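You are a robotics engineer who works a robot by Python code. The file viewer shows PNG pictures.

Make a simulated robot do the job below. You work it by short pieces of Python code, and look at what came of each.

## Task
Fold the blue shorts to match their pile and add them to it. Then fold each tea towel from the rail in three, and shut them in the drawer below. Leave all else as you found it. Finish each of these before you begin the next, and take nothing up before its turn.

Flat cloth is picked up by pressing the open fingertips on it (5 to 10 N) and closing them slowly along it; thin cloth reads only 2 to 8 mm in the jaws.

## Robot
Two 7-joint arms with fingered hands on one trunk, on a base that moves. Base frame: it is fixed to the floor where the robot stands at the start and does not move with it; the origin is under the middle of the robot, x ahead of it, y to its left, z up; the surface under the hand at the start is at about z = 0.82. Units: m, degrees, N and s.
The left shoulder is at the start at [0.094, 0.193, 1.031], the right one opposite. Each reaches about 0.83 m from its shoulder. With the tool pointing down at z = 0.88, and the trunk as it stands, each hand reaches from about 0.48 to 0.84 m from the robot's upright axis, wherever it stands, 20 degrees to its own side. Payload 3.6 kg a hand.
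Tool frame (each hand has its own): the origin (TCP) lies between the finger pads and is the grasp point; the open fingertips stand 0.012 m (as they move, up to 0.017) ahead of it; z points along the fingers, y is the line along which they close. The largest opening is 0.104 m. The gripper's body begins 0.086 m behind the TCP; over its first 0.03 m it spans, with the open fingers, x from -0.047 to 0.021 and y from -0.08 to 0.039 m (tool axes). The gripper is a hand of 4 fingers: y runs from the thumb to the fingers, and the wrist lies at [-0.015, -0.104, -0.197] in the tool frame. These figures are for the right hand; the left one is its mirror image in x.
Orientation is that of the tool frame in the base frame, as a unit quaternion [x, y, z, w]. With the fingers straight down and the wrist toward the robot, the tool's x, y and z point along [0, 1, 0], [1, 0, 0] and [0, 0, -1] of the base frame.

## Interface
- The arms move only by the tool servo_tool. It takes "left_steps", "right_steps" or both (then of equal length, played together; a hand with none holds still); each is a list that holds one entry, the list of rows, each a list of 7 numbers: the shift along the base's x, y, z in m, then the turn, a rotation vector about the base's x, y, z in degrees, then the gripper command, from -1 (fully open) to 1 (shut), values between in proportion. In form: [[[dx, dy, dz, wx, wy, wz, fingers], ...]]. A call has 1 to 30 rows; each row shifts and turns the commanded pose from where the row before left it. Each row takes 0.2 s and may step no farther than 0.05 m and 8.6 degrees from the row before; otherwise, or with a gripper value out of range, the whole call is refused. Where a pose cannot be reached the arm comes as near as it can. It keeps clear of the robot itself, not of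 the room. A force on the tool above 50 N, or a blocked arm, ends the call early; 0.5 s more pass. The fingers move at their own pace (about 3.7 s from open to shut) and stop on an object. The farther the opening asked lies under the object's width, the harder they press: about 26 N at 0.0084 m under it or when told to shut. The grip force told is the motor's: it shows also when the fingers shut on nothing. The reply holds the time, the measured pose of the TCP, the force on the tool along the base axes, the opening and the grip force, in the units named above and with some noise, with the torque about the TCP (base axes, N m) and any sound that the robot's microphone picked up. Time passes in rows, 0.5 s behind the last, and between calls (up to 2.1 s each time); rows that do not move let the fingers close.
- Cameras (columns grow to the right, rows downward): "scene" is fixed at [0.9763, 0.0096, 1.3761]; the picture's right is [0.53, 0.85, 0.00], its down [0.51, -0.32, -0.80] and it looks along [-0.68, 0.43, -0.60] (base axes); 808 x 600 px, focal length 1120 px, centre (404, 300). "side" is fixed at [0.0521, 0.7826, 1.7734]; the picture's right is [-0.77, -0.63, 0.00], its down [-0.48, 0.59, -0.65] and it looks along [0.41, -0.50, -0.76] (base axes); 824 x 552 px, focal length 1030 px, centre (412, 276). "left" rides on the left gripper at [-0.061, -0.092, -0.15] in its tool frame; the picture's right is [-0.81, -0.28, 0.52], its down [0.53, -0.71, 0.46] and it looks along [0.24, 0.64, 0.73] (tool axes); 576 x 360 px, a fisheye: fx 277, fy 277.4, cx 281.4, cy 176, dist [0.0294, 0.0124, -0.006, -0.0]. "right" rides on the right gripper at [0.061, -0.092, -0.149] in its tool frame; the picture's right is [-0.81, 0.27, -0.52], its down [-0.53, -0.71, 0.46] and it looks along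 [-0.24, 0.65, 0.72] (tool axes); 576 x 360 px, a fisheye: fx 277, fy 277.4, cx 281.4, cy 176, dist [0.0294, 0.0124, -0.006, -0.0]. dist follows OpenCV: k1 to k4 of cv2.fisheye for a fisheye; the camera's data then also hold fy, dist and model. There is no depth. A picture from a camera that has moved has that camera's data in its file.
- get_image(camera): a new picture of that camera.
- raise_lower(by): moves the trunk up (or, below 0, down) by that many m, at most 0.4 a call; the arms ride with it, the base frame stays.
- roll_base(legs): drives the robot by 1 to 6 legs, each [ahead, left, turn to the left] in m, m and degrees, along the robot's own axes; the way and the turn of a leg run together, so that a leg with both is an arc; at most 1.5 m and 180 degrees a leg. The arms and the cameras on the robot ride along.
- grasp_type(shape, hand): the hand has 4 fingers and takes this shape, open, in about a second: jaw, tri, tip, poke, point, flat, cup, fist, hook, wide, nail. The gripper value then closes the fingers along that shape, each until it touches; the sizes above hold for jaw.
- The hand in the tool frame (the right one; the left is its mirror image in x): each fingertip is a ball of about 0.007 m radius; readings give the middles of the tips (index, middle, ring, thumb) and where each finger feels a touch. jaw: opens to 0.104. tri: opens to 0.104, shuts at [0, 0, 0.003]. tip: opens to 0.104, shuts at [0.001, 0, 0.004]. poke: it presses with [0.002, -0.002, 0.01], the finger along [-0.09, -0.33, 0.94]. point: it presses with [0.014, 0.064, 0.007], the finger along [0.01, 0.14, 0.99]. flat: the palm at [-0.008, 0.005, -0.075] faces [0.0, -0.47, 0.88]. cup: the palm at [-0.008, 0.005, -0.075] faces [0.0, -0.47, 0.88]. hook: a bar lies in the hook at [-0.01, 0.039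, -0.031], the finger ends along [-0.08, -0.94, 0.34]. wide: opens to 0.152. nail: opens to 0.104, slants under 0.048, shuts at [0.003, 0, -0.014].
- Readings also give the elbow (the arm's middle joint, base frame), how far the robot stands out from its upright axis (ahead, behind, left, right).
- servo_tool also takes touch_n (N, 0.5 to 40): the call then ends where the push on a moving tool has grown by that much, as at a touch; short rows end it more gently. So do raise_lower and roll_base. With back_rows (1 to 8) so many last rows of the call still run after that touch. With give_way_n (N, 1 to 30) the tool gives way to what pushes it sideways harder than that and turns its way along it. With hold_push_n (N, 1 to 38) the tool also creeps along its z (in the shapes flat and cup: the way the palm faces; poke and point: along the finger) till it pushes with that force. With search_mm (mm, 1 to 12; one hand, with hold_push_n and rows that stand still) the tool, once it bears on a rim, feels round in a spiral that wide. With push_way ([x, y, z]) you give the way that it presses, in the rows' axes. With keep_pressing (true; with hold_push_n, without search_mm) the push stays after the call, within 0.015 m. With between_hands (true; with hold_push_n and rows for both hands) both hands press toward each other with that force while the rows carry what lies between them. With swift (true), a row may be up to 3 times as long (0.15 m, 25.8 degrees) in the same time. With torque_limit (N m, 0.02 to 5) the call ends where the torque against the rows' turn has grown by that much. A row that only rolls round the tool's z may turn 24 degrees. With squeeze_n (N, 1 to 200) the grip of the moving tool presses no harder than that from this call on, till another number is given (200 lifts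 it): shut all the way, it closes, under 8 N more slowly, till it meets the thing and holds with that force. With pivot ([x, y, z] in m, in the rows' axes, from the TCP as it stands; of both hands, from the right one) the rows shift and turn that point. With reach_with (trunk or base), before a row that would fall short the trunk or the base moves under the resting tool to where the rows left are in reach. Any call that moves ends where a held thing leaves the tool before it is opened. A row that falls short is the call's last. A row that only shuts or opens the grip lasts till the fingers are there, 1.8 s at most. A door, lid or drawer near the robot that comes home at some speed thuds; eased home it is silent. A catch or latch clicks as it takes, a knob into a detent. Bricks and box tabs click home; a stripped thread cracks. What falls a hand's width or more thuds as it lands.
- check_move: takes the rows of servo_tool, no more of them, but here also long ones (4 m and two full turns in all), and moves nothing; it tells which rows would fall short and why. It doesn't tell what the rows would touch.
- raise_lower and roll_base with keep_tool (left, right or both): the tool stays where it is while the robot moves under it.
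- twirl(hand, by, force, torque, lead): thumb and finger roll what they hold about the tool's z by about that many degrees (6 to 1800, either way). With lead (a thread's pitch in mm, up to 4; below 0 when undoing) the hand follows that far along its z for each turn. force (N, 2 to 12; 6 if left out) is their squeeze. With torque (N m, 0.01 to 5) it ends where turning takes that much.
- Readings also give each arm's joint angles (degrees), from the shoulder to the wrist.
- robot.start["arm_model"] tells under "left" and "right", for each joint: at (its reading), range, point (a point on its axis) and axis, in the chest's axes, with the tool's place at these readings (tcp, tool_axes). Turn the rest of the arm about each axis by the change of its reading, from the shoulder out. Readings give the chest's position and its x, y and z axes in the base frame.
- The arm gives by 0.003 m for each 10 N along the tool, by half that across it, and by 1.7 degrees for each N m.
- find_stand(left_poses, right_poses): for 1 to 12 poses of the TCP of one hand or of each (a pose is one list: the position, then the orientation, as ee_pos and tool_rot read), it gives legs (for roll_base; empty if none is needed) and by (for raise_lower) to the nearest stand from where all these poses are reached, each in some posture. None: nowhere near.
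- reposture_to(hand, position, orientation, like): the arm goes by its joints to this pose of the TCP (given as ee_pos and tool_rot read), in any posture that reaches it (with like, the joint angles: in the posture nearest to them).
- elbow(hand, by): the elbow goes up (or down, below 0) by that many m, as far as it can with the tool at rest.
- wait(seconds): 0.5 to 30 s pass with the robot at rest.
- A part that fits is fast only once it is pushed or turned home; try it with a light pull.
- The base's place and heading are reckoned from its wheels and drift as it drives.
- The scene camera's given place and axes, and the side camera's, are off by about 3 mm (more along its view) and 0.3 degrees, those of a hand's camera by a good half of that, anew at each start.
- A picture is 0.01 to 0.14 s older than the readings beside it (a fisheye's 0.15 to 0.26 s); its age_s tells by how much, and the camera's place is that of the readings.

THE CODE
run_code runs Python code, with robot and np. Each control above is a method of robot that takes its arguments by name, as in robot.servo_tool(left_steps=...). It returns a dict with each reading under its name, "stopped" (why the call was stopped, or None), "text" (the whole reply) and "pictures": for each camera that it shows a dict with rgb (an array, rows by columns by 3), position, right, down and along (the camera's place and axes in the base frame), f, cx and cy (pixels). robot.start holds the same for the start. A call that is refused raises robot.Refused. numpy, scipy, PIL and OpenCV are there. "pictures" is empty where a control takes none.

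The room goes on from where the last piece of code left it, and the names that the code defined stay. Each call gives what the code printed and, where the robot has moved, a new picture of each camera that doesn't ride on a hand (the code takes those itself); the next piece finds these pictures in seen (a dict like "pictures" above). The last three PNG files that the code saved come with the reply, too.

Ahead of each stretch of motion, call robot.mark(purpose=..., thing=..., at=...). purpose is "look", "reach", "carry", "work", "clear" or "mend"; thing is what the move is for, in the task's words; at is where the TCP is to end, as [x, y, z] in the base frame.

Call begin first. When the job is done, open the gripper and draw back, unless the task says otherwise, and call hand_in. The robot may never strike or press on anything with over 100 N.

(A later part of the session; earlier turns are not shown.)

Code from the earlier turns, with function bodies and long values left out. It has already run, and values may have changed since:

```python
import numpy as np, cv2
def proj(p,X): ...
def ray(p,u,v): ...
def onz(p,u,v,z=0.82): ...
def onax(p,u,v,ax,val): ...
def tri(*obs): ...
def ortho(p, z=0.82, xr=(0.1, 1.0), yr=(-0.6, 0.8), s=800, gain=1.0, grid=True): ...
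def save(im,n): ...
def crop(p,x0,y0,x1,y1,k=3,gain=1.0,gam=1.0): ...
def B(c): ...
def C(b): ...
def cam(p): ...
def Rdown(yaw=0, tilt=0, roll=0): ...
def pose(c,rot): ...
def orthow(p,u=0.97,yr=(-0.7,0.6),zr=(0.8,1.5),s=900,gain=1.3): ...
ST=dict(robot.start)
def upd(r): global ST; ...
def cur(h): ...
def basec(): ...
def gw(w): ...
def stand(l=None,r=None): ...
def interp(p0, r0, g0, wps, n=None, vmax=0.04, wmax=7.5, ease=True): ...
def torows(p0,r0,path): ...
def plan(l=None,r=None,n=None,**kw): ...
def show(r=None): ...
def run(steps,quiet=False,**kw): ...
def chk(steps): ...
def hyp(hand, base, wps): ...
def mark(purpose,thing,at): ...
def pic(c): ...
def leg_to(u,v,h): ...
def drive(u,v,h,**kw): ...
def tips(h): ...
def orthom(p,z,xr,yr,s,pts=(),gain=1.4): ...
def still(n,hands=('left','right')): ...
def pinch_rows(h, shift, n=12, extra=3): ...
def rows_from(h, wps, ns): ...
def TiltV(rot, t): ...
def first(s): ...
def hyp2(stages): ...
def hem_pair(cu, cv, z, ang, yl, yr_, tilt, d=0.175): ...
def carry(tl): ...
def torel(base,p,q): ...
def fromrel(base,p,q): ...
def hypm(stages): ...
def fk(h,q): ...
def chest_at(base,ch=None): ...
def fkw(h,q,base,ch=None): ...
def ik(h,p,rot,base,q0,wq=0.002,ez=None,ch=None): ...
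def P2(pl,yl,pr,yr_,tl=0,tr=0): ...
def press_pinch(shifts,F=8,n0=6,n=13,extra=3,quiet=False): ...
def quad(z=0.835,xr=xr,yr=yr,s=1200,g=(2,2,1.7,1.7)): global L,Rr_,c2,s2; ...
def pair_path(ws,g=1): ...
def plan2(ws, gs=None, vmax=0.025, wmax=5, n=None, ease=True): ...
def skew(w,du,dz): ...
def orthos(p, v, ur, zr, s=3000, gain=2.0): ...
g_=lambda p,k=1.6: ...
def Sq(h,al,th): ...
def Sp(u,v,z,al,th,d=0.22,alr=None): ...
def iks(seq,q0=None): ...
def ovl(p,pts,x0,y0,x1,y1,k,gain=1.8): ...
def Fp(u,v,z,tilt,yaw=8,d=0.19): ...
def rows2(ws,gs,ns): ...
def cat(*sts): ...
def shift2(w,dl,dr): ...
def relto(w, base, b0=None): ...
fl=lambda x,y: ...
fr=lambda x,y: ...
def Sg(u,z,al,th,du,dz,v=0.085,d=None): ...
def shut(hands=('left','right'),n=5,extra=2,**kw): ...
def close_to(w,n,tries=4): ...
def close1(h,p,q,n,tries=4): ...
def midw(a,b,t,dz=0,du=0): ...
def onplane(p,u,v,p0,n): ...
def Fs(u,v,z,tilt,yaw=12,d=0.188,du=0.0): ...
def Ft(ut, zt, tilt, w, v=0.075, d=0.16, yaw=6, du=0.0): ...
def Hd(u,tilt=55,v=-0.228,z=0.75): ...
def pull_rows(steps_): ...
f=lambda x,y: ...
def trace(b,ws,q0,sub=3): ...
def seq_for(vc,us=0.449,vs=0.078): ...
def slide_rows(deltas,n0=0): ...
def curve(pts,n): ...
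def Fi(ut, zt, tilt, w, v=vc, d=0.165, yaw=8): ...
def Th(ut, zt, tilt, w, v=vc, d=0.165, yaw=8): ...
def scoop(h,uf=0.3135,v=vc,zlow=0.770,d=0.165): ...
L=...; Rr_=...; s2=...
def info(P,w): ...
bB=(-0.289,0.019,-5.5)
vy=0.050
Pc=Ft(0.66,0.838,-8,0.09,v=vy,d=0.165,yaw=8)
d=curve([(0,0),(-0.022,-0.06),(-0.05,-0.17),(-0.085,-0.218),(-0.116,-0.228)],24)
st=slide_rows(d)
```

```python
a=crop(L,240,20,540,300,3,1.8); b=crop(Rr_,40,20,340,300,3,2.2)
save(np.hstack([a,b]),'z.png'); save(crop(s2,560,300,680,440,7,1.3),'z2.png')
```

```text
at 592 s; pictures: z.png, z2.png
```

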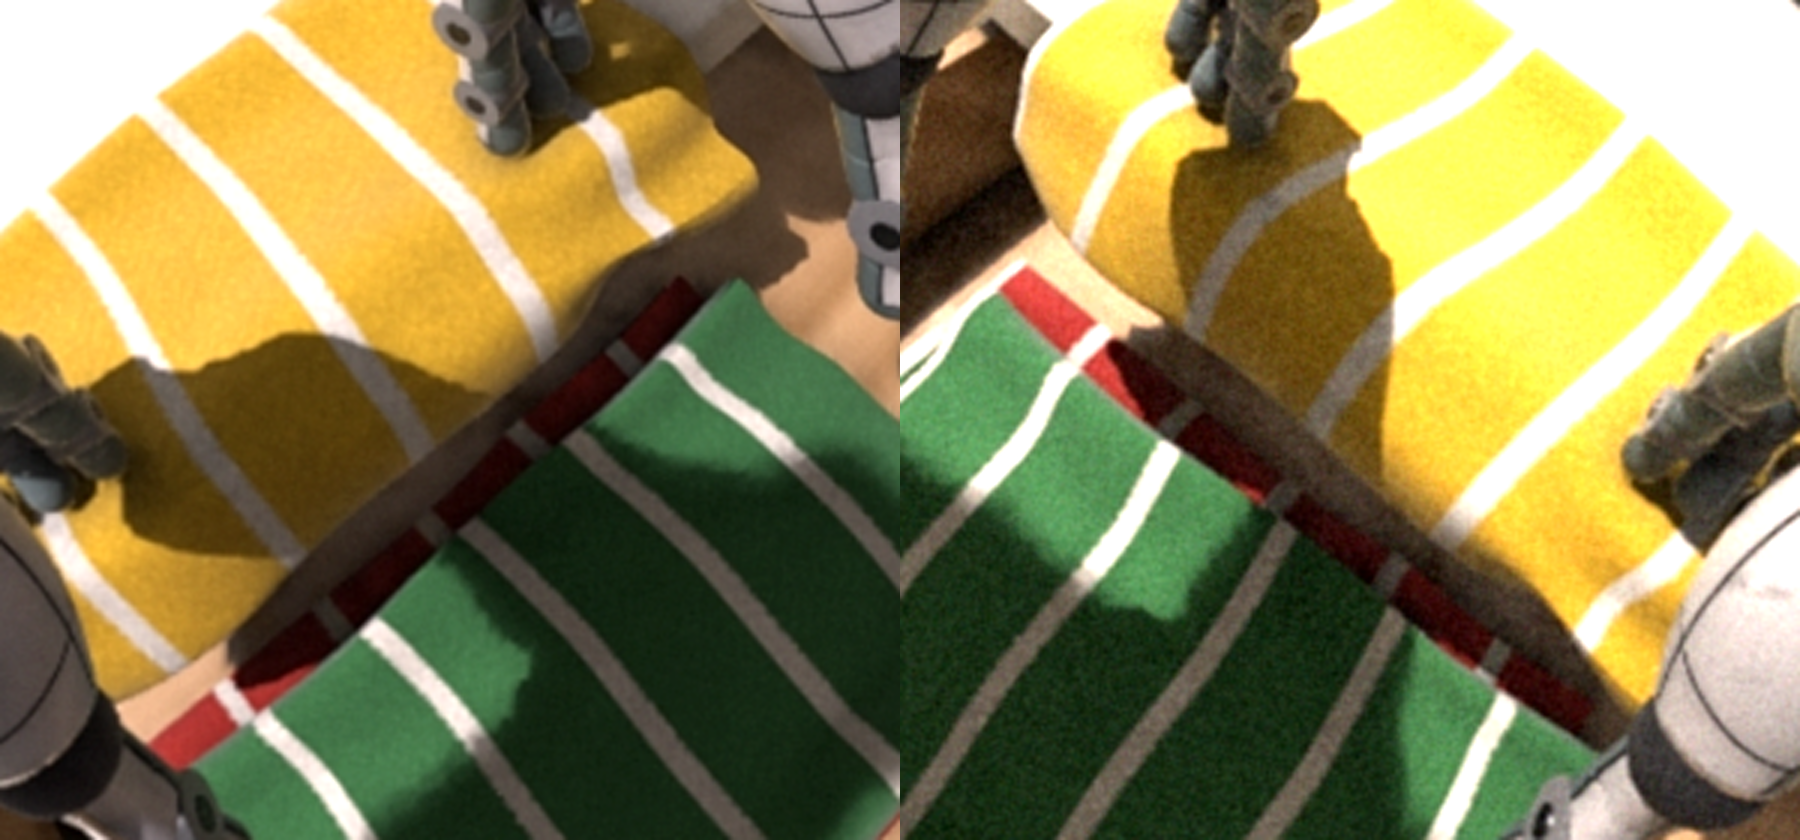

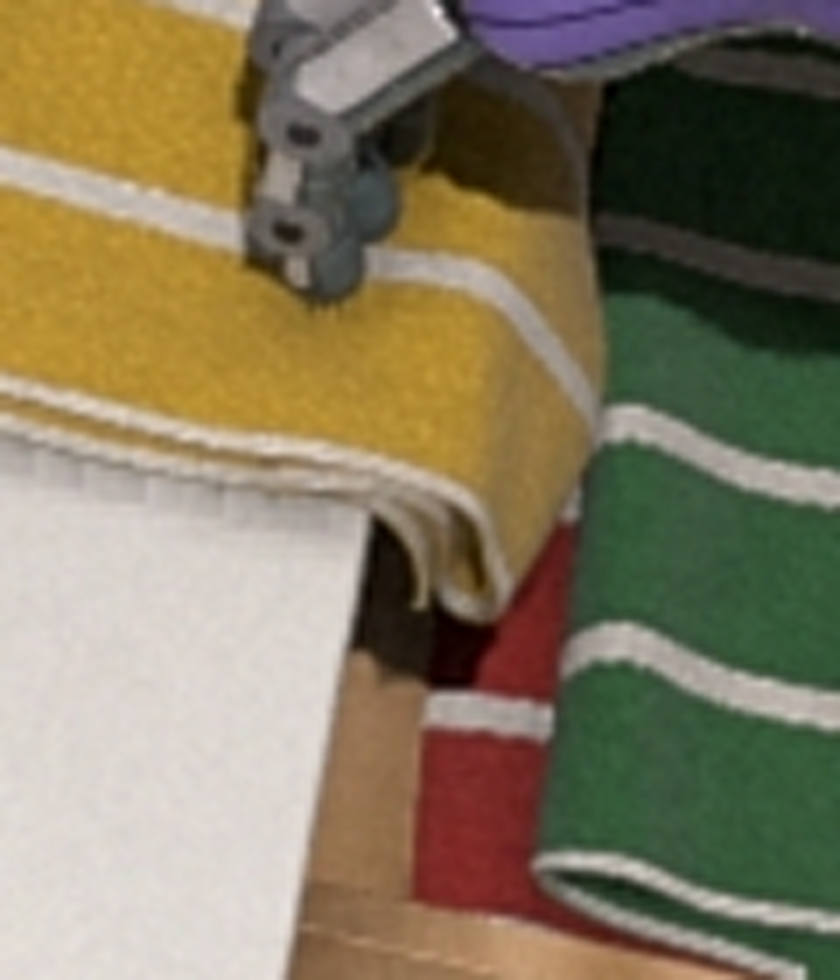

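```python
def T2(a,b): return tri((L,240+a[0]/3,20+a[1]/3),(Rr_,40+(b[0]-900)/3,20+b[1]/3))
for n,a,b in [('y1',(178,668),(1078,245)),('y2',(297,562),(1193,335)),('y3',(423,452),(1313,432)),('y4',(545,358),(1442,542)),('y5',(663,232),(1587,645)),
              ('g1',(262,720),(1068,368)),('g2',(368,625),(1170,448)),('g3',(467,530),(1280,526)),('g4',(575,440),(1397,618)),('g5',(675,352),(1508,698)),
              ('r1',(220,686),(1103,328)),('r3',(422,518),(1292,486)),('r5',(615,346),(1500,650))]:
    print(n,T2(a,b))
print(onax(s2,560+420/7,300+608/7,1,-0.02),onax(s2,560+485/7,300+622/7,1,-0.02))
for t,w in((-8,0.09),(15,0.085),(35,0.078),(50,0.072)):
    P=Fi(0.3365,0.8305,t,w,-0.159); info(P,w)
```

```text
y1 (array([ 0.2892, -0.0676,  0.7969]), [[-0.2, -0.2], [-0.2, 0.2]])
y2 (array([ 0.2948, -0.1103,  0.7917]), [[-0.1, -0.1], [-0.1, 0.1]])
y3 (array([ 0.2948, -0.1552,  0.796 ]), [[0.0, 0.1], [0.0, -0.0]])
y4 (array([ 0.2969, -0.201 ,  0.7876]), [[-0.4, -0.5], [-0.5, 0.5]])
y5 (array([ 0.2939, -0.2478,  0.8028]), [[0.4, 0.4], [0.3, -0.4]])
g1 (array([ 0.2791, -0.0669,  0.7379]), [[0.4, 0.5], [0.4, -0.5]])
g2 (array([ 0.2826, -0.1134,  0.7395]), [[0.6, 0.8], [0.6, -0.7]])
g3 (array([ 0.2874, -0.1578,  0.7379]), [[0.5, 0.7], [0.5, -0.6]])
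g4 (array([ 0.2891, -0.2066,  0.733 ]), [[0.1, 0.1], [0.1, -0.1]])
g5 (array([ 0.2858, -0.2504,  0.7445]), [[-0.5, -0.6], [-0.5, 0.6]])
r1 (array([ 0.3024, -0.0577,  0.7243]), [[0.2, 0.3], [0.2, -0.3]])
r3 (array([ 0.3048, -0.1501,  0.7263]), [[0.4, 0.6], [0.4, -0.5]])
r5 (array([ 0.3033, -0.2413,  0.7342]), [[0.7, 0.9], [0.6, -0.9]])
[ 0.31500474 -0.02        0.79594254] [ 0.30437907 -0.02        0.79601964]
 tcp [ 0.286 -0.076  0.841] thumb [ 0.234 -0.069  0.846] fing [ 0.337 -0.081  0.83 ] cam [ 0.208 -0.124  1.004] wrist [ 0.213 -0.047  1.05 ]
 tcp [ 0.286 -0.242  0.841] thumb [ 0.234 -0.249  0.846] fing [ 0.337 -0.237  0.83 ] cam [ 0.208 -0.194  1.004] wrist [ 0.213 -0.271  1.05 ]
 tcp [ 0.288 -0.076  0.821] thumb [ 0.241 -0.07   0.806] fing [ 0.337 -0.08   0.831] cam [ 0.153 -0.124  0.94 ] wrist [ 0.139 -0.047  0.985]
 tcp [ 0.288 -0.242  0.821] thumb [ 0.241 -0.248  0.806] fing [ 0.337 -0.238  0.831] cam [ 0.153 -0.194  0.94 ] wrist [ 0.139 -0.271  0.985]
 tcp [ 0.297 -0.076  0.807] thumb [ 0.261 -0.07   0.779] fing [ 0.337 -0.08   0.831] cam [ 0.129 -0.124  0.873] wrist [ 0.101 -0.047  0.911]
 tcp [ 0.297 -0.242  0.807] thumb [ 0.261 -0.248  0.779] fing [ 0.337 -0.238  0.831] cam [ 0.129 -0.194  0.873] wrist [ 0.101 -0.271  0.911]
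 tcp [ 0.306 -0.076  0.8  ] thumb [ 0.28  -0.07   0.765] fing [ 0.337 -0.08   0.831] cam [ 0.127 -0.124  0.82 ] wrist [ 0.09  -0.047  0.849]
 tcp [ 0.306 -0.242  0.8  ] thumb [ 0.28  -0.248  0.765] fing [ 0.337 -0.238  0.831] cam [ 0.127 -0.194  0.82 ] wrist [ 0.09  -0.271  0.849]
at 592 s; pictures: none, as the robot has not moved
```

```python
vc=-0.159
TW=[Fi(0.3355,0.8305,12,0.086,vc),Fi(0.3345,0.8305,32,0.079,vc),Fi(0.3335,0.831,50,0.072,vc)]
SC=[Th(0.279,0.767,50,0.086,vc),Th(0.3135,0.770,50,0.088,vc),Th(0.3135,0.813,50,0.032,vc),Th(0.3115,0.820,50,0.004,vc)]
LAY=[Fp(0.26,vc,0.82,45,8,0.165),Fp(0.225,vc,0.805,40,8,0.165),Fp(0.195,vc,0.775,32,8,0.165),Fp(0.175,vc,0.755,25,8,0.165),Fp(0.155,vc,0.765,13,8,0.165),Fp(0.15,vc,0.80,13,8,0.165)]
b=tuple(basec())
print(hyp2([(b,TW+SC+LAY)]))
iks([(b,TW+SC+LAY)])
```

```text
every row is in reach
(np.float64(-0.29022684086693606), np.float64(0.01515621458010557), np.float64(-5.600000000000001)) [ 0.29 -0.16  0.82] [112, 18, -80, 106, 29, -92, 78] e0.0 el[0.12 0.24 0.96] | [105, 61, -70, 115, 46, -59, 46] e0.0 el[-0.07 -0.46  0.97]
(np.float64(-0.29022684086693606), np.float64(0.01515621458010557), np.float64(-5.600000000000001)) [ 0.29 -0.16  0.81] [108, 19, -92, 111, 3, -93, 87] e0.0 el[0.12 0.24 0.94] | [87, 64, -65, 121, 9, -46, 66] e0.0 el[-0.11 -0.47  0.94]
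(np.float64(-0.29022684086693606), np.float64(0.01515621458010557), np.float64(-5.600000000000001)) [ 0.3  -0.16  0.8 ] [106, 17, -103, 107, -21, -95, 95] e0.0 el[0.11 0.23 0.92] | [69, 60, -57, 117, -33, -40, 89] e0.0 el[-0.13 -0.45  0.89]
(np.float64(-0.29022684086693606), np.float64(0.01515621458010557), np.float64(-5.600000000000001)) [ 0.31 -0.16  0.81] [106, 17, -102, 107, -20, -94, 95] e0.0 el[0.11 0.23 0.92] | [71, 60, -57, 117, -31, -40, 87] e0.0 el[-0.13 -0.45  0.89]
(np.float64(-0.29022684086693606), np.float64(0.01515621458010557), np.float64(-5.600000000000001)) [ 0.34 -0.16  0.81] [108, 17, -101, 101, -18, -88, 96] e0.0 el[0.12 0.23 0.93] | [76, 56, -58, 110, -27, -37, 85] e0.0 el[-0.1  -0.44  0.89]
(np.float64(-0.29022684086693606), np.float64(0.01515621458010557), np.float64(-5.600000000000001)) [ 0.33 -0.16  0.83] [110, 18, -100, 106, -16, -92, 93] e0.0 el[0.12 0.24 0.94] | [77, 60, -59, 116, -24, -40, 83] e0.0 el[-0.11 -0.45  0.9 ]
(np.float64(-0.29022684086693606), np.float64(0.01515621458010557), np.float64(-5.600000000000001)) [ 0.32 -0.16  0.83] [109, 18, -101, 108, -17, -94, 93] e0.0 el[0.12 0.24 0.93] | [75, 61, -59, 118, -25, -41, 84] e0.0 el[-0.12 -0.46  0.91]
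(np.float64(-0.29022684086693606), np.float64(0.01515621458010557), np.float64(-5.600000000000001)) [ 0.26 -0.16  0.82] [107, 17, -100, 117, -14, -103, 91] e0.0 el[0.11 0.23 0.92] | [72, 69, -60, 129, -21, -46, 84] e0.0 el[-0.15 -0.48  0.93]
(np.float64(-0.29022684086693606), np.float64(0.01515621458010557), np.float64(-5.600000000000001)) [ 0.22 -0.16  0.8 ] [104, 16, -100, 121, -12, -108, 91] e0.0 el[0.11 0.23 0.91] | [70, 73, -61, 134, -18, -48, 84] e0.0 el[-0.17 -0.48  0.94]
(np.float64(-0.29022684086693606), np.float64(0.01515621458010557), np.float64(-5.600000000000001)) [ 0.2  -0.16  0.78] [101, 15, -98, 123, -7, -109, 91] e0.0 el[0.1  0.22 0.89] | [70, 76, -63, 137, -10, -49, 80] e0.0 el[-0.18 -0.49  0.95]
(np.float64(-0.29022684086693606), np.float64(0.01515621458010557), np.float64(-5.600000000000001)) [ 0.18 -0.16  0.76] [98, 15, -96, 124, -2, -109, 91] e0.0 el[0.1  0.23 0.88] | [71, 77, -65, 138, -2, -50, 76] e0.0 el[-0.18 -0.49  0.96]
(np.float64(-0.29022684086693606), np.float64(0.01515621458010557), np.float64(-5.600000000000001)) [ 0.16 -0.16  0.76] [97, 15, -86, 126, 13, -111, 88] e0.0 el[0.1  0.22 0.88] | [79, 78, -63, 140, 25, -56, 63] e0.0 el[-0.17 -0.49  0.97]
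(np.float64(-0.29022684086693606), np.float64(0.01515621458010557), np.float64(-5.600000000000001)) [ 0.15 -0.16  0.8 ] [102, 14, -84, 129, 19, -115, 89] e0.0 el[0.11 0.22 0.91] | [83, 80, -60, 143, 33, -59, 61] e0.0 el[-0.18 -0.49  0.99]
at 592 s; pictures: scene, side
```

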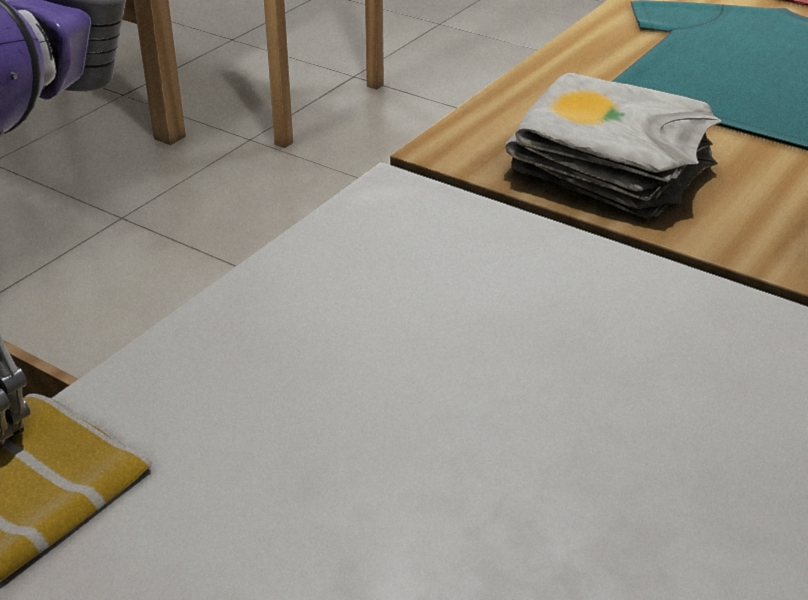

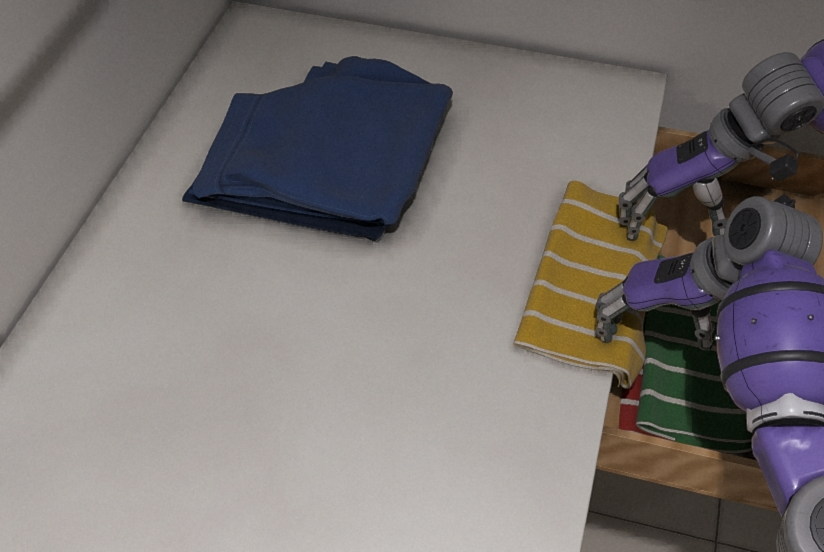

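```python
print(C(ST['right_elbow']))
mark('reach','yellow tea towel',(TW[2][0]+TW[2][2])/2)
st=rows2(TW[:2],[gw(0.086),gw(0.079)],[5,5])
r=run(st)
for h in('left','right'): print(tips(h).round(4))
print(C(ST['right_elbow']))
```

```text
[-0.02606958 -0.42734222  1.001     ]
   left joints allow a turn about the tool's z of [80.0, -40.0]
   right joints allow a turn about the tool's z of [90.0, -30.0]
left [ 0.292  -0.0764  0.8084] y [ 0.84 -0.14  0.52] z [ 0.53  0.   -0.85] F [-0.8 -0.8  1.7] w 0.0797 gf 0.0 q [108.8, 18.3, -92.8, 109.9, 3.3, -91.7, 88.3] elb [0.11 0.24 0.94]
right [ 0.2934 -0.2415  0.8079] y [0.84 0.14 0.52] z [ 0.53 -0.   -0.85] F [ 1.2  0.3 -0.1] w 0.0804 gf 0.1 q [90.3, 64.0, -69.6, 119.5, 8.3, -45.2, 67.7] elb [-0.11 -0.46  0.95]
base [-0.29   0.015 -5.6  ] chest [-0.217  0.01   1.046] t 594.1
[[ 0.3331 -0.0888  0.8284]
 [ 0.3346 -0.0717  0.8296]
 [ 0.3344 -0.0549  0.8346]
 [ 0.2529 -0.0693  0.7815]]
[[ 0.3352 -0.2289  0.829 ]
 [ 0.3361 -0.2455  0.8298]
 [ 0.3361 -0.262   0.8341]
 [ 0.2547 -0.2483  0.7801]]
[-0.10996075 -0.4633321   0.948     ]
at 594 s; pictures: scene, side
```

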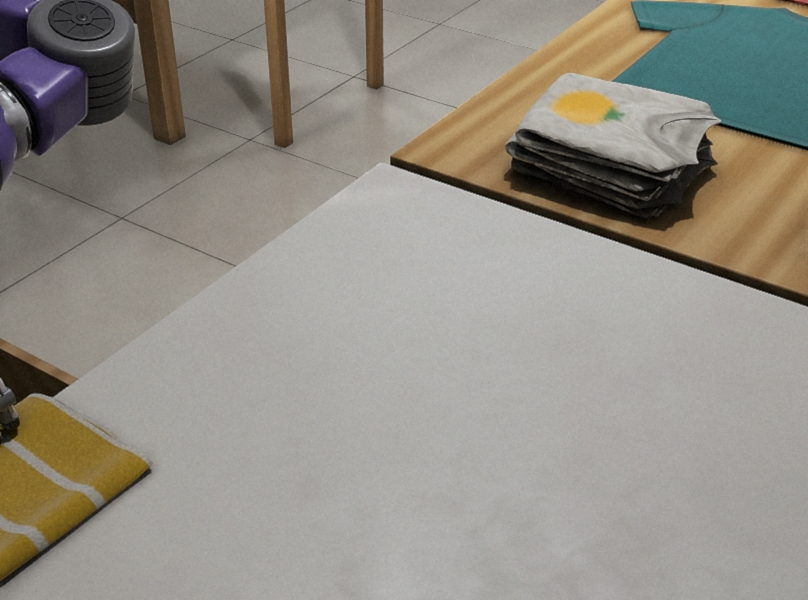

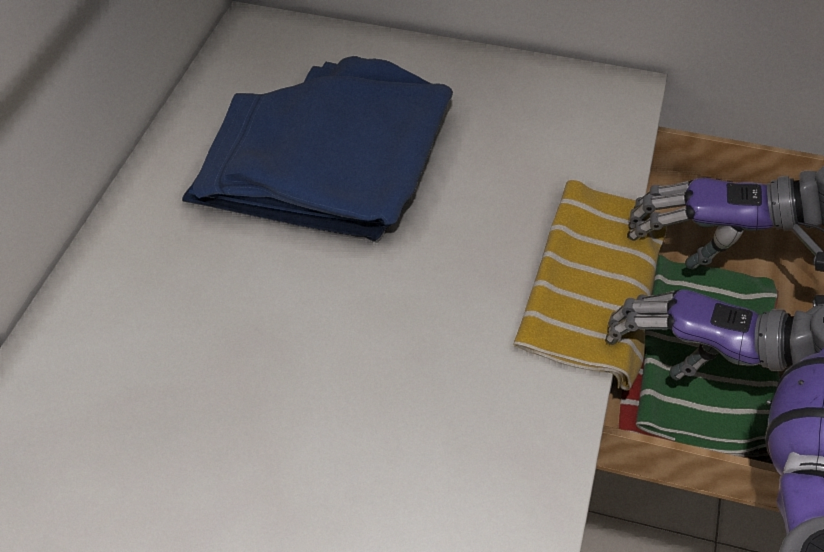

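```python
st=rows2([Fi(0.3345,0.831,50,0.072,vc)],[gw(0.072)],[5])
r=run(st)
for h in('left','right'): print(tips(h).round(4))
L,Rr_=pic('left'),pic('right'); s2=pic('side')
save(np.hstack([crop(L,140,0,576,360,2,1.8),crop(Rr_,0,0,436,360,2,2.2)]),'hands.png'); save(crop(s2,560,170,824,460,4,1.3),'z2.png')
```

```text
left joints allow a turn about the tool's z of [110.0, -110.0]
   right joints allow a turn about the tool's z of [150.0, -290.0]
left [ 0.3048 -0.0764  0.8   ] y [ 0.64 -0.14  0.76] z [ 0.76  0.   -0.64] F [-0.8 -1.   1.1] w 0.0737 gf 0.0 q [105.6, 16.3, -102.8, 105.3, -20.1, -94.1, 96.0] elb [0.11 0.23 0.92]
right [ 0.3042 -0.2419  0.8   ] y [0.64 0.14 0.76] z [ 0.77 -0.   -0.64] F [ 2.1  0.5 -0.6] w 0.071 gf 0.0 q [71.3, 60.4, -59.8, 115.6, -33.6, -39.7, 90.7] elb [-0.13 -0.45  0.9 ]
base [-0.29   0.015 -5.6  ] chest [-0.217  0.01   1.046] t 596.0
[[ 0.3349 -0.0882  0.8294]
 [ 0.336  -0.0712  0.8318]
 [ 0.3348 -0.0548  0.8356]
 [ 0.2798 -0.0703  0.7642]]
[[ 0.3334 -0.2304  0.8288]
 [ 0.3363 -0.2471  0.8313]
 [ 0.3351 -0.2629  0.8367]
 [ 0.278  -0.2477  0.7649]]
at 597 s; pictures: scene, side, hands.png, z2.png
```

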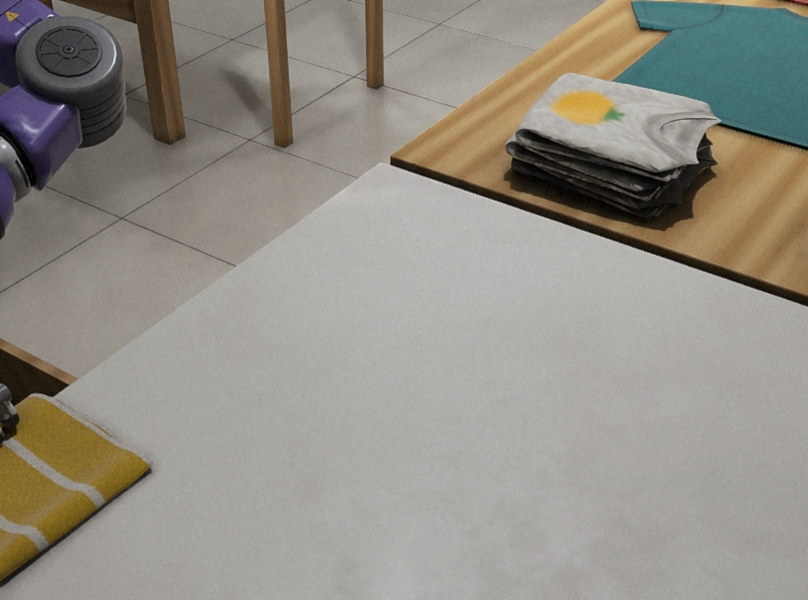

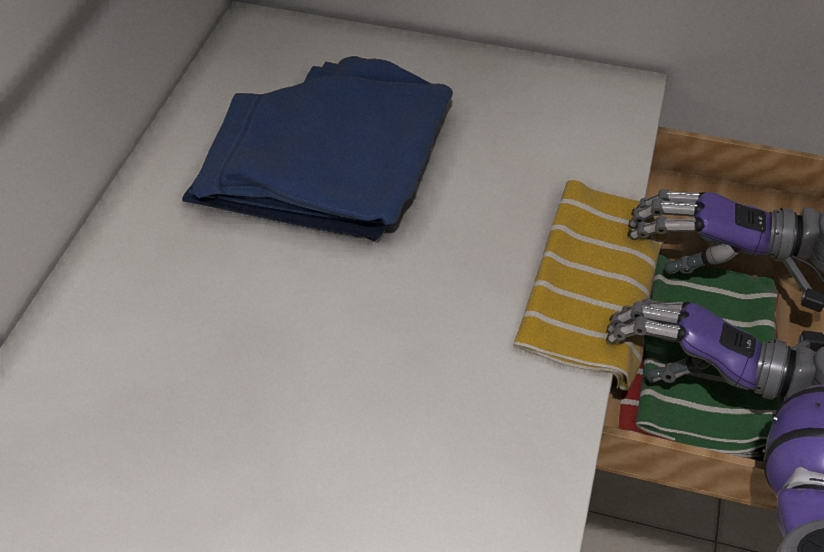

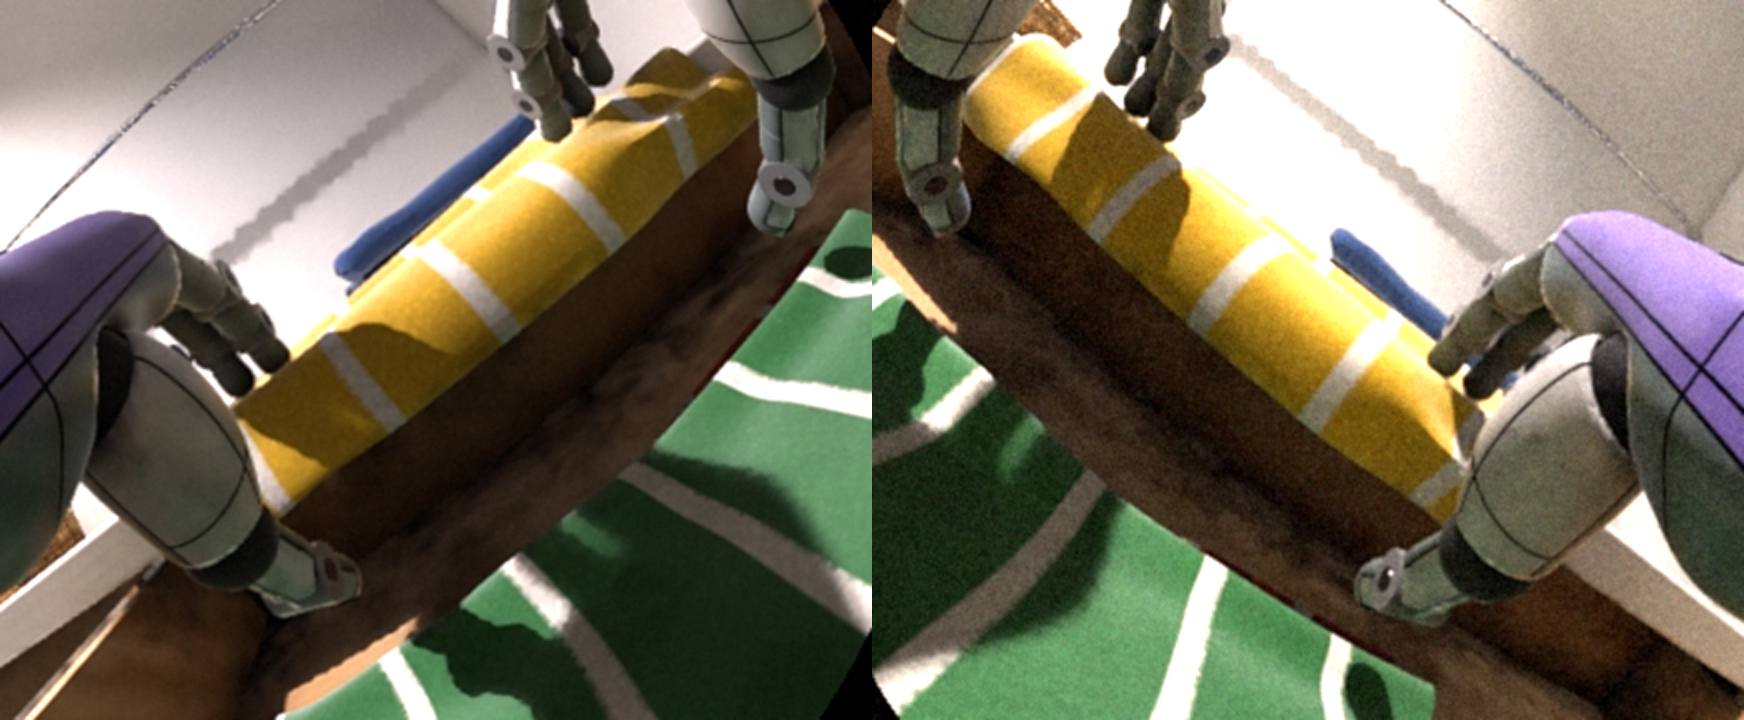

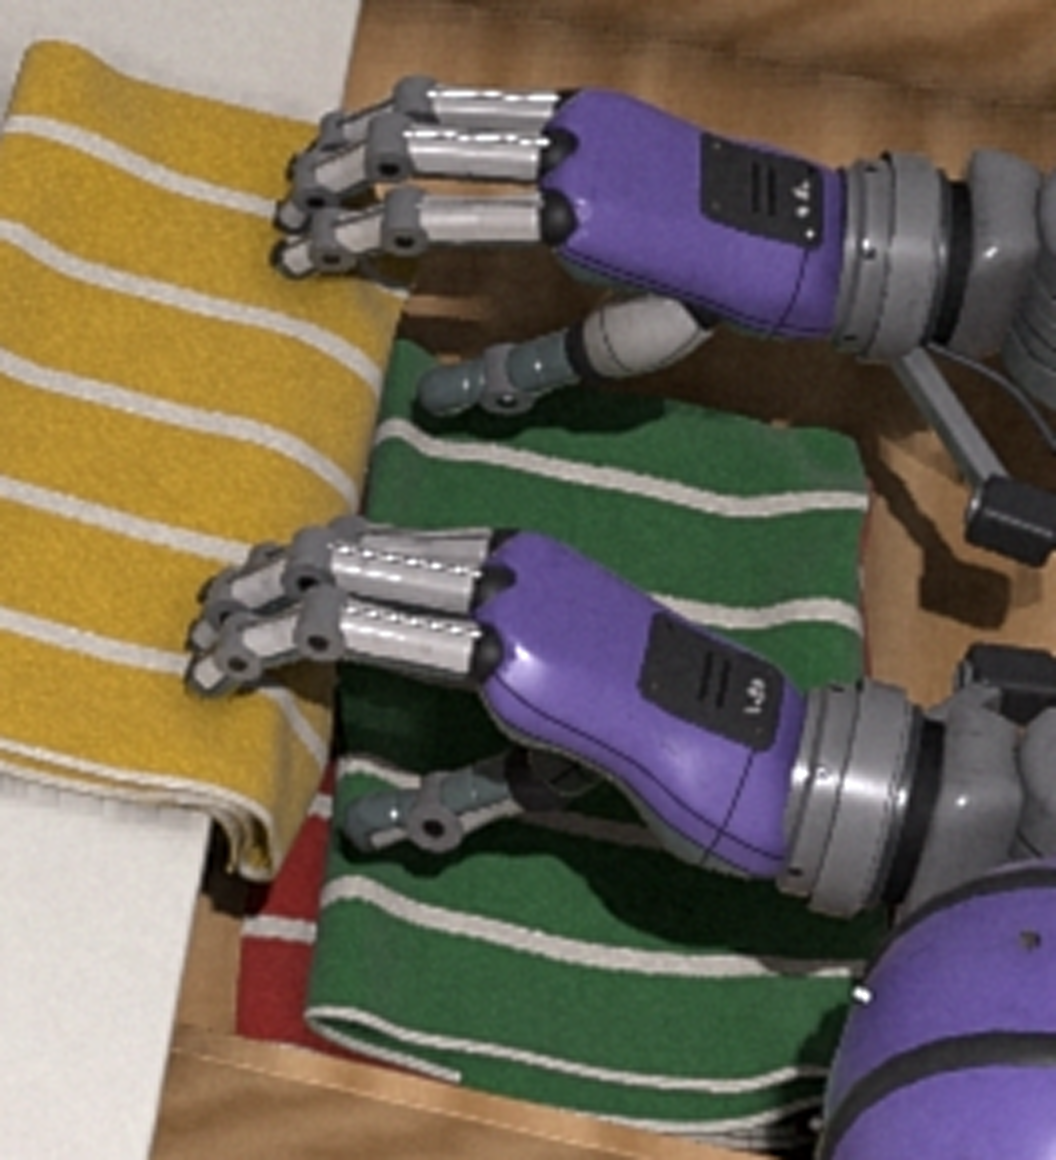

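```python
def scoop2(h,v,d=0.165):
    i=0 if h=='left' else 2
    K=[(0.281,0.765,0.086,2),(0.3195,0.767,0.088,4),(0.3185,0.780,0.074,3),(0.315,0.794,0.059,3),(0.3145,0.813,0.032,5)]
    wps=[Th(u,z,50,w,v,d)[i:i+2]+(gw(w),) for u,z,w,n in K]
    return {h+'_steps':rows_from(h,wps,[k[3] for k in K])}
st=scoop2('right',vc)
if chk(st).startswith('every'):
    mark('reach','yellow tea towel',Th(0.3125,0.820,50,0.004,vc)[2])
    r=run(st)
    print(tips('right').round(4))
    L,Rr_=pic('left'),pic('right'); s2=pic('side')
    save(np.hstack([crop(L,140,0,576,360,2,1.8),crop(Rr_,0,0,436,360,2,2.2)]),'hands.png')
```

```text
check: every row is in reach
right fingertips at the last pose, as now bent (base frame): [[0.419, -0.063, 0.863], [0.428, -0.078, 0.864], [0.433, -0.093, 0.869], [0.376, -0.103, 0.798]]
   right joints allow a turn about the tool's z of [160.0, -300.0]
left [ 0.3043 -0.0764  0.8002] y [ 0.64 -0.14  0.76] z [ 0.76  0.   -0.64] F [-0.6 -0.6  0.8] w 0.0739 gf 0.0 q [105.7, 16.3, -102.7, 105.5, -20.0, -94.2, 95.9] elb [0.11 0.23 0.92]
right [ 0.3274 -0.2397  0.8333] y [0.64 0.14 0.76] z [ 0.76  0.01 -0.64] F [ 2.   0.6 -1.2] w 0.0314 gf 0.0 q [79.1, 59.7, -61.4, 114.5, -24.1, -38.8, 84.7] elb [-0.11 -0.45  0.91]
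base [-0.29   0.015 -5.6  ] chest [-0.217  0.01   1.045] t 600.8
[[ 0.3436 -0.2307  0.8469]
 [ 0.347  -0.2473  0.85  ]
 [ 0.3453 -0.2633  0.8542]
 [ 0.3155 -0.2426  0.8153]]
at 601 s; pictures: scene, side, hands.png
```

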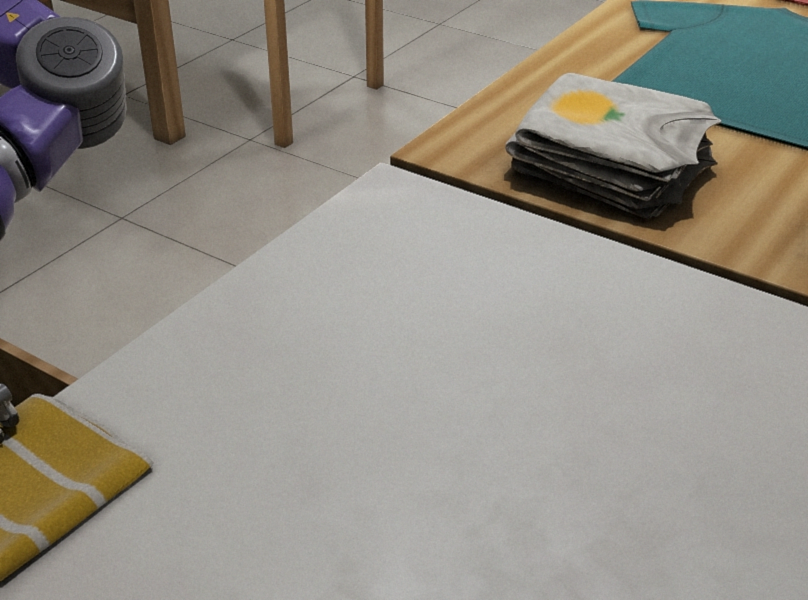

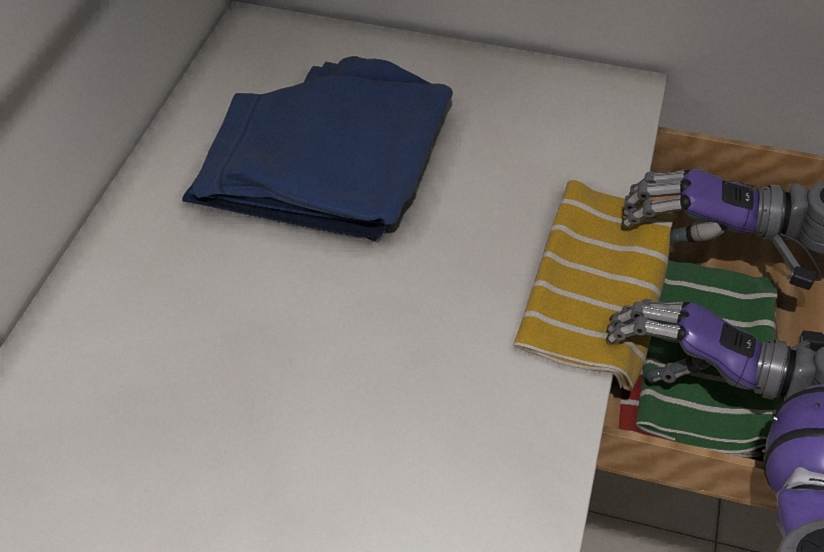

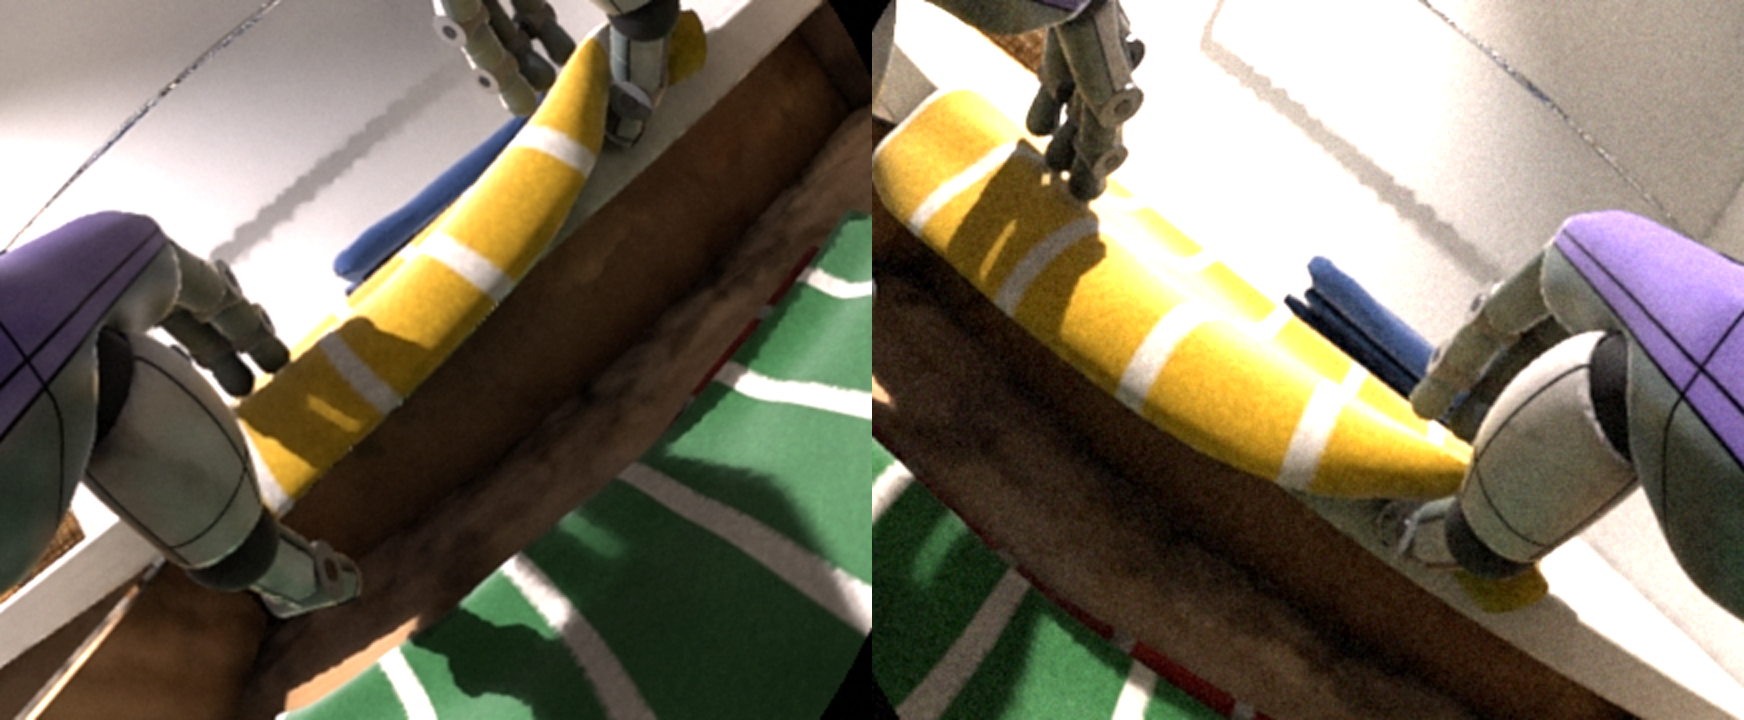

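```python
P=Th(0.3125,0.820,50,0.004,vc)
r=close1('right',P[2],P[3],6)
print(tips('right').round(4))
if not r['stopped']:
    st=scoop2('left',vc)
    if chk(st).startswith('every'):
        mark('reach','yellow tea towel',P[0])
        r=run(st)
        print(tips('left').round(4))
L,Rr_=pic('left'),pic('right'); s2=pic('side')
save(np.hstack([crop(L,140,0,576,360,2,1.8),crop(Rr_,0,0,436,360,2,2.2)]),'hands.png'); save(crop(s2,500,170,824,460,3,1.3),'z2.png')
```

```text
0 None 0.0 25.8
[[ 0.3235 -0.2366  0.8318]
 [ 0.3244 -0.2512  0.8322]
 [ 0.3195 -0.2685  0.8322]
 [ 0.3131 -0.2433  0.8211]]
check: every row is in reach
left fingertips at the last pose, as now bent (base frame): [[0.362, 0.065, 0.862], [0.357, 0.081, 0.864], [0.349, 0.096, 0.869], [0.304, 0.059, 0.798]]
   left joints allow a turn about the tool's z of [100.0, -100.0]
left [ 0.3277 -0.0757  0.8337] y [ 0.63 -0.15  0.76] z [ 0.77 -0.   -0.64] F [-0.7 -0.8  1. ] w 0.0317 gf 0.1 q [109.7, 17.4, -100.3, 105.0, -16.2, -90.7, 93.8] elb [0.12 0.24 0.94]
right [ 0.3165 -0.2419  0.8306] y [0.63 0.14 0.76] z [ 0.77 -0.   -0.64] F [1.8 0.8 2.5] w 0.0 gf 25.7 q [76.5, 60.7, -60.4, 116.4, -26.9, -40.2, 86.3] elb [-0.12 -0.45  0.91]
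base [-0.29   0.015 -5.6  ] chest [-0.217  0.01   1.046] t 607.7
[[ 0.3428 -0.0851  0.8466]
 [ 0.3457 -0.0682  0.8505]
 [ 0.3438 -0.0506  0.8526]
 [ 0.3166 -0.0734  0.8171]]
at 608 s; pictures: scene, side, hands.png, z2.png
```

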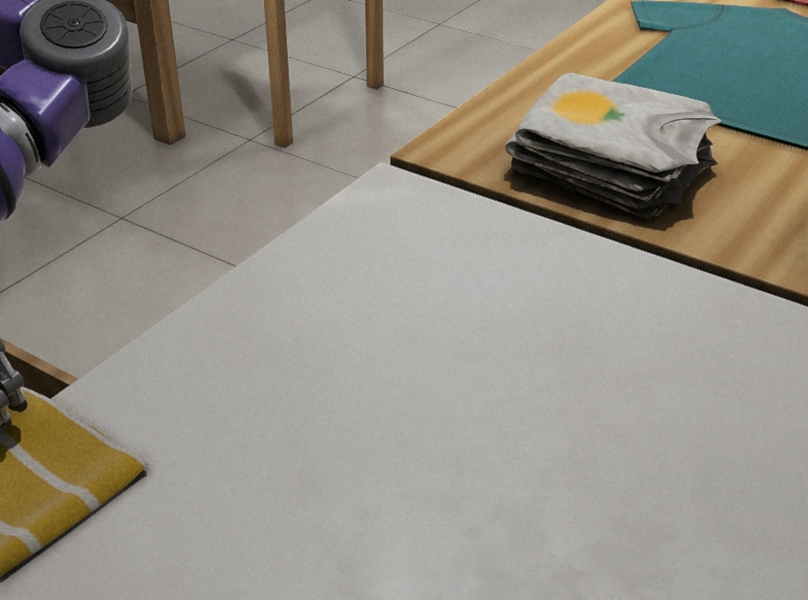

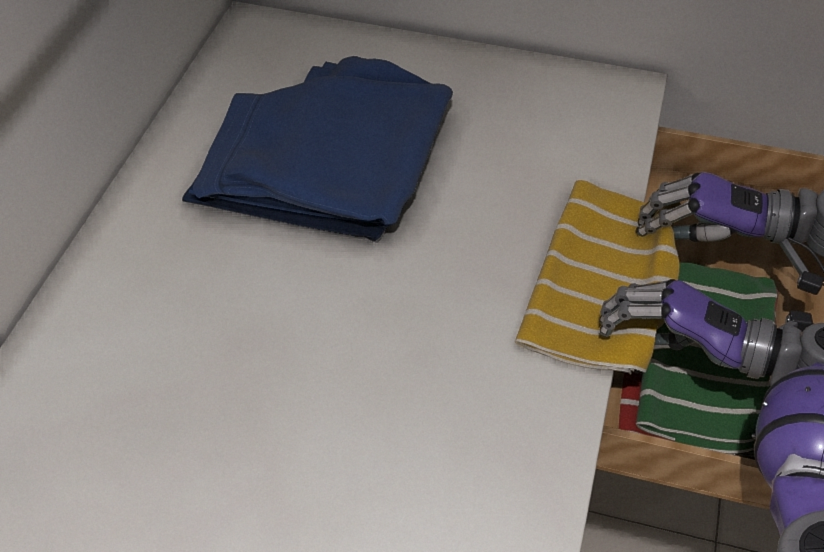

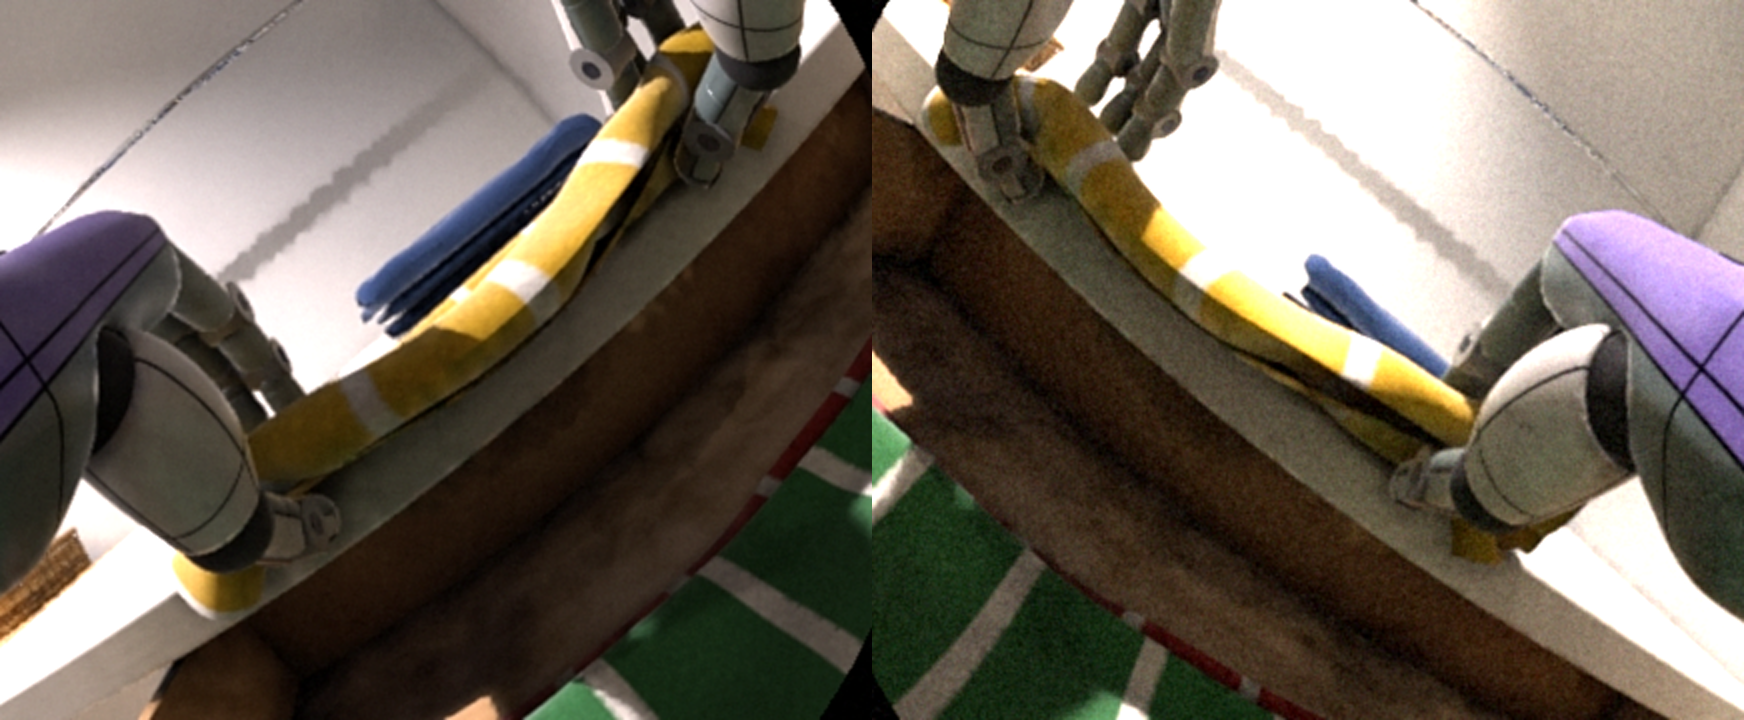

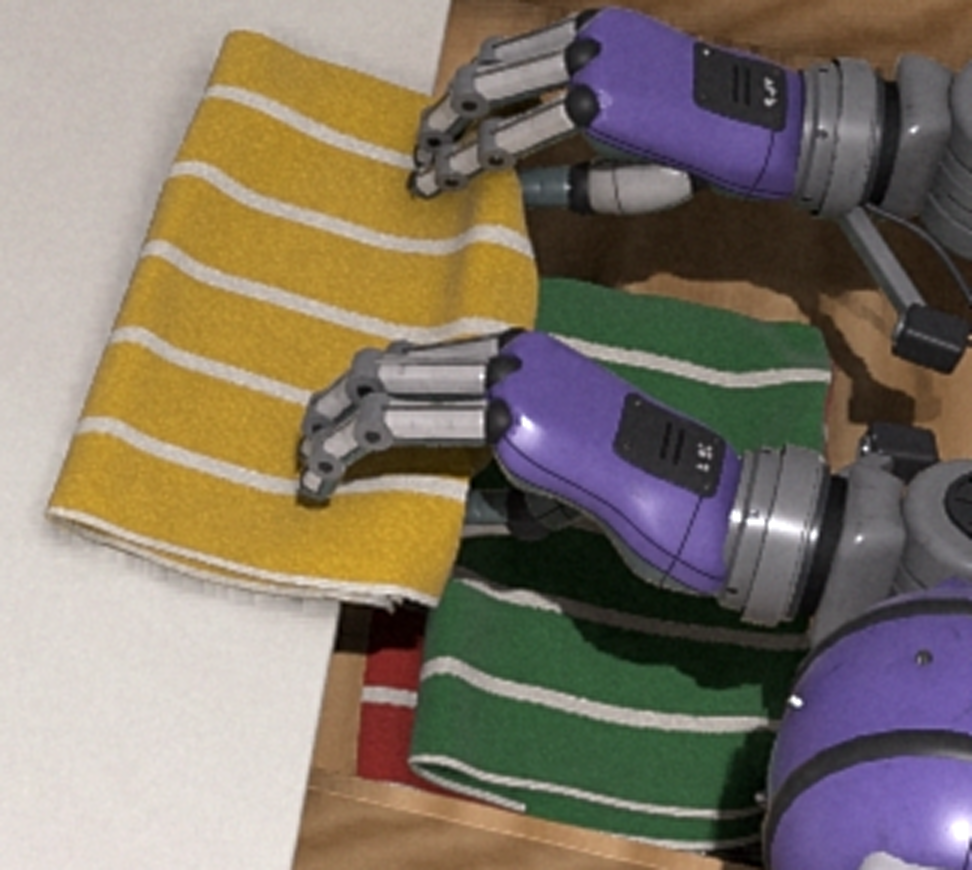

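```python
r=close1('left',P[0],P[1],6)
print(tips('left').round(4))
if not r['stopped']:
    W=[Fp(0.275,vc,0.831,50,8,0.165),Fp(0.240,vc,0.824,48,8,0.165)]
    st=plan2(W,vmax=0.01)
    if chk(st).startswith('every'):
        mark('carry','yellow tea towel',[0.18,vc,0.757])
        r=run(st)
L,Rr_=pic('left'),pic('right'); s2=pic('side')
save(np.hstack([crop(L,140,0,576,360,2,1.8),crop(Rr_,0,0,436,360,2,2.2)]),'hands.png'); save(crop(s2,560,170,824,480,3,1.3),'z2.png')
```

```text
0 None 0.0 25.8
[[ 0.3222 -0.0828  0.8298]
 [ 0.3243 -0.0657  0.831 ]
 [ 0.3198 -0.0498  0.8326]
 [ 0.3106 -0.0747  0.8202]]
check: every row is in reach
left fingertips at the last pose, as now bent (base frame): [[0.259, 0.025, 0.821], [0.252, 0.043, 0.822], [0.242, 0.055, 0.825], [0.246, 0.028, 0.813]]
right fingertips at the last pose, as now bent (base frame): [[0.323, -0.114, 0.823], [0.33, -0.129, 0.824], [0.333, -0.147, 0.825], [0.316, -0.124, 0.813]]
   left joints allow a turn about the tool's z of [110.0, -90.0]
   right joints allow a turn about the tool's z of [100.0, -50.0]
left [ 0.2405 -0.0763  0.8216] y [ 0.66 -0.14  0.74] z [ 0.74 -0.   -0.67] F [-0.7 -0.5  0.9] w 0.0 gf 25.8 q [105.5, 15.5, -102.7, 118.2, -19.1, -106.2, 91.8] elb [0.11 0.23 0.92]
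right [ 0.2398 -0.2416  0.8214] y [0.67 0.14 0.73] z [ 0.74  0.   -0.67] F [ 2.1  0.3 -0.9] w 0.0 gf 26.1 q [69.5, 71.3, -61.9, 130.8, -30.6, -46.7, 91.3] elb [-0.17 -0.48  0.94]
base [-0.29   0.015 -5.6  ] chest [-0.217  0.01   1.047] t 613.1
at 613 s; pictures: scene, side, hands.png, z2.png
```

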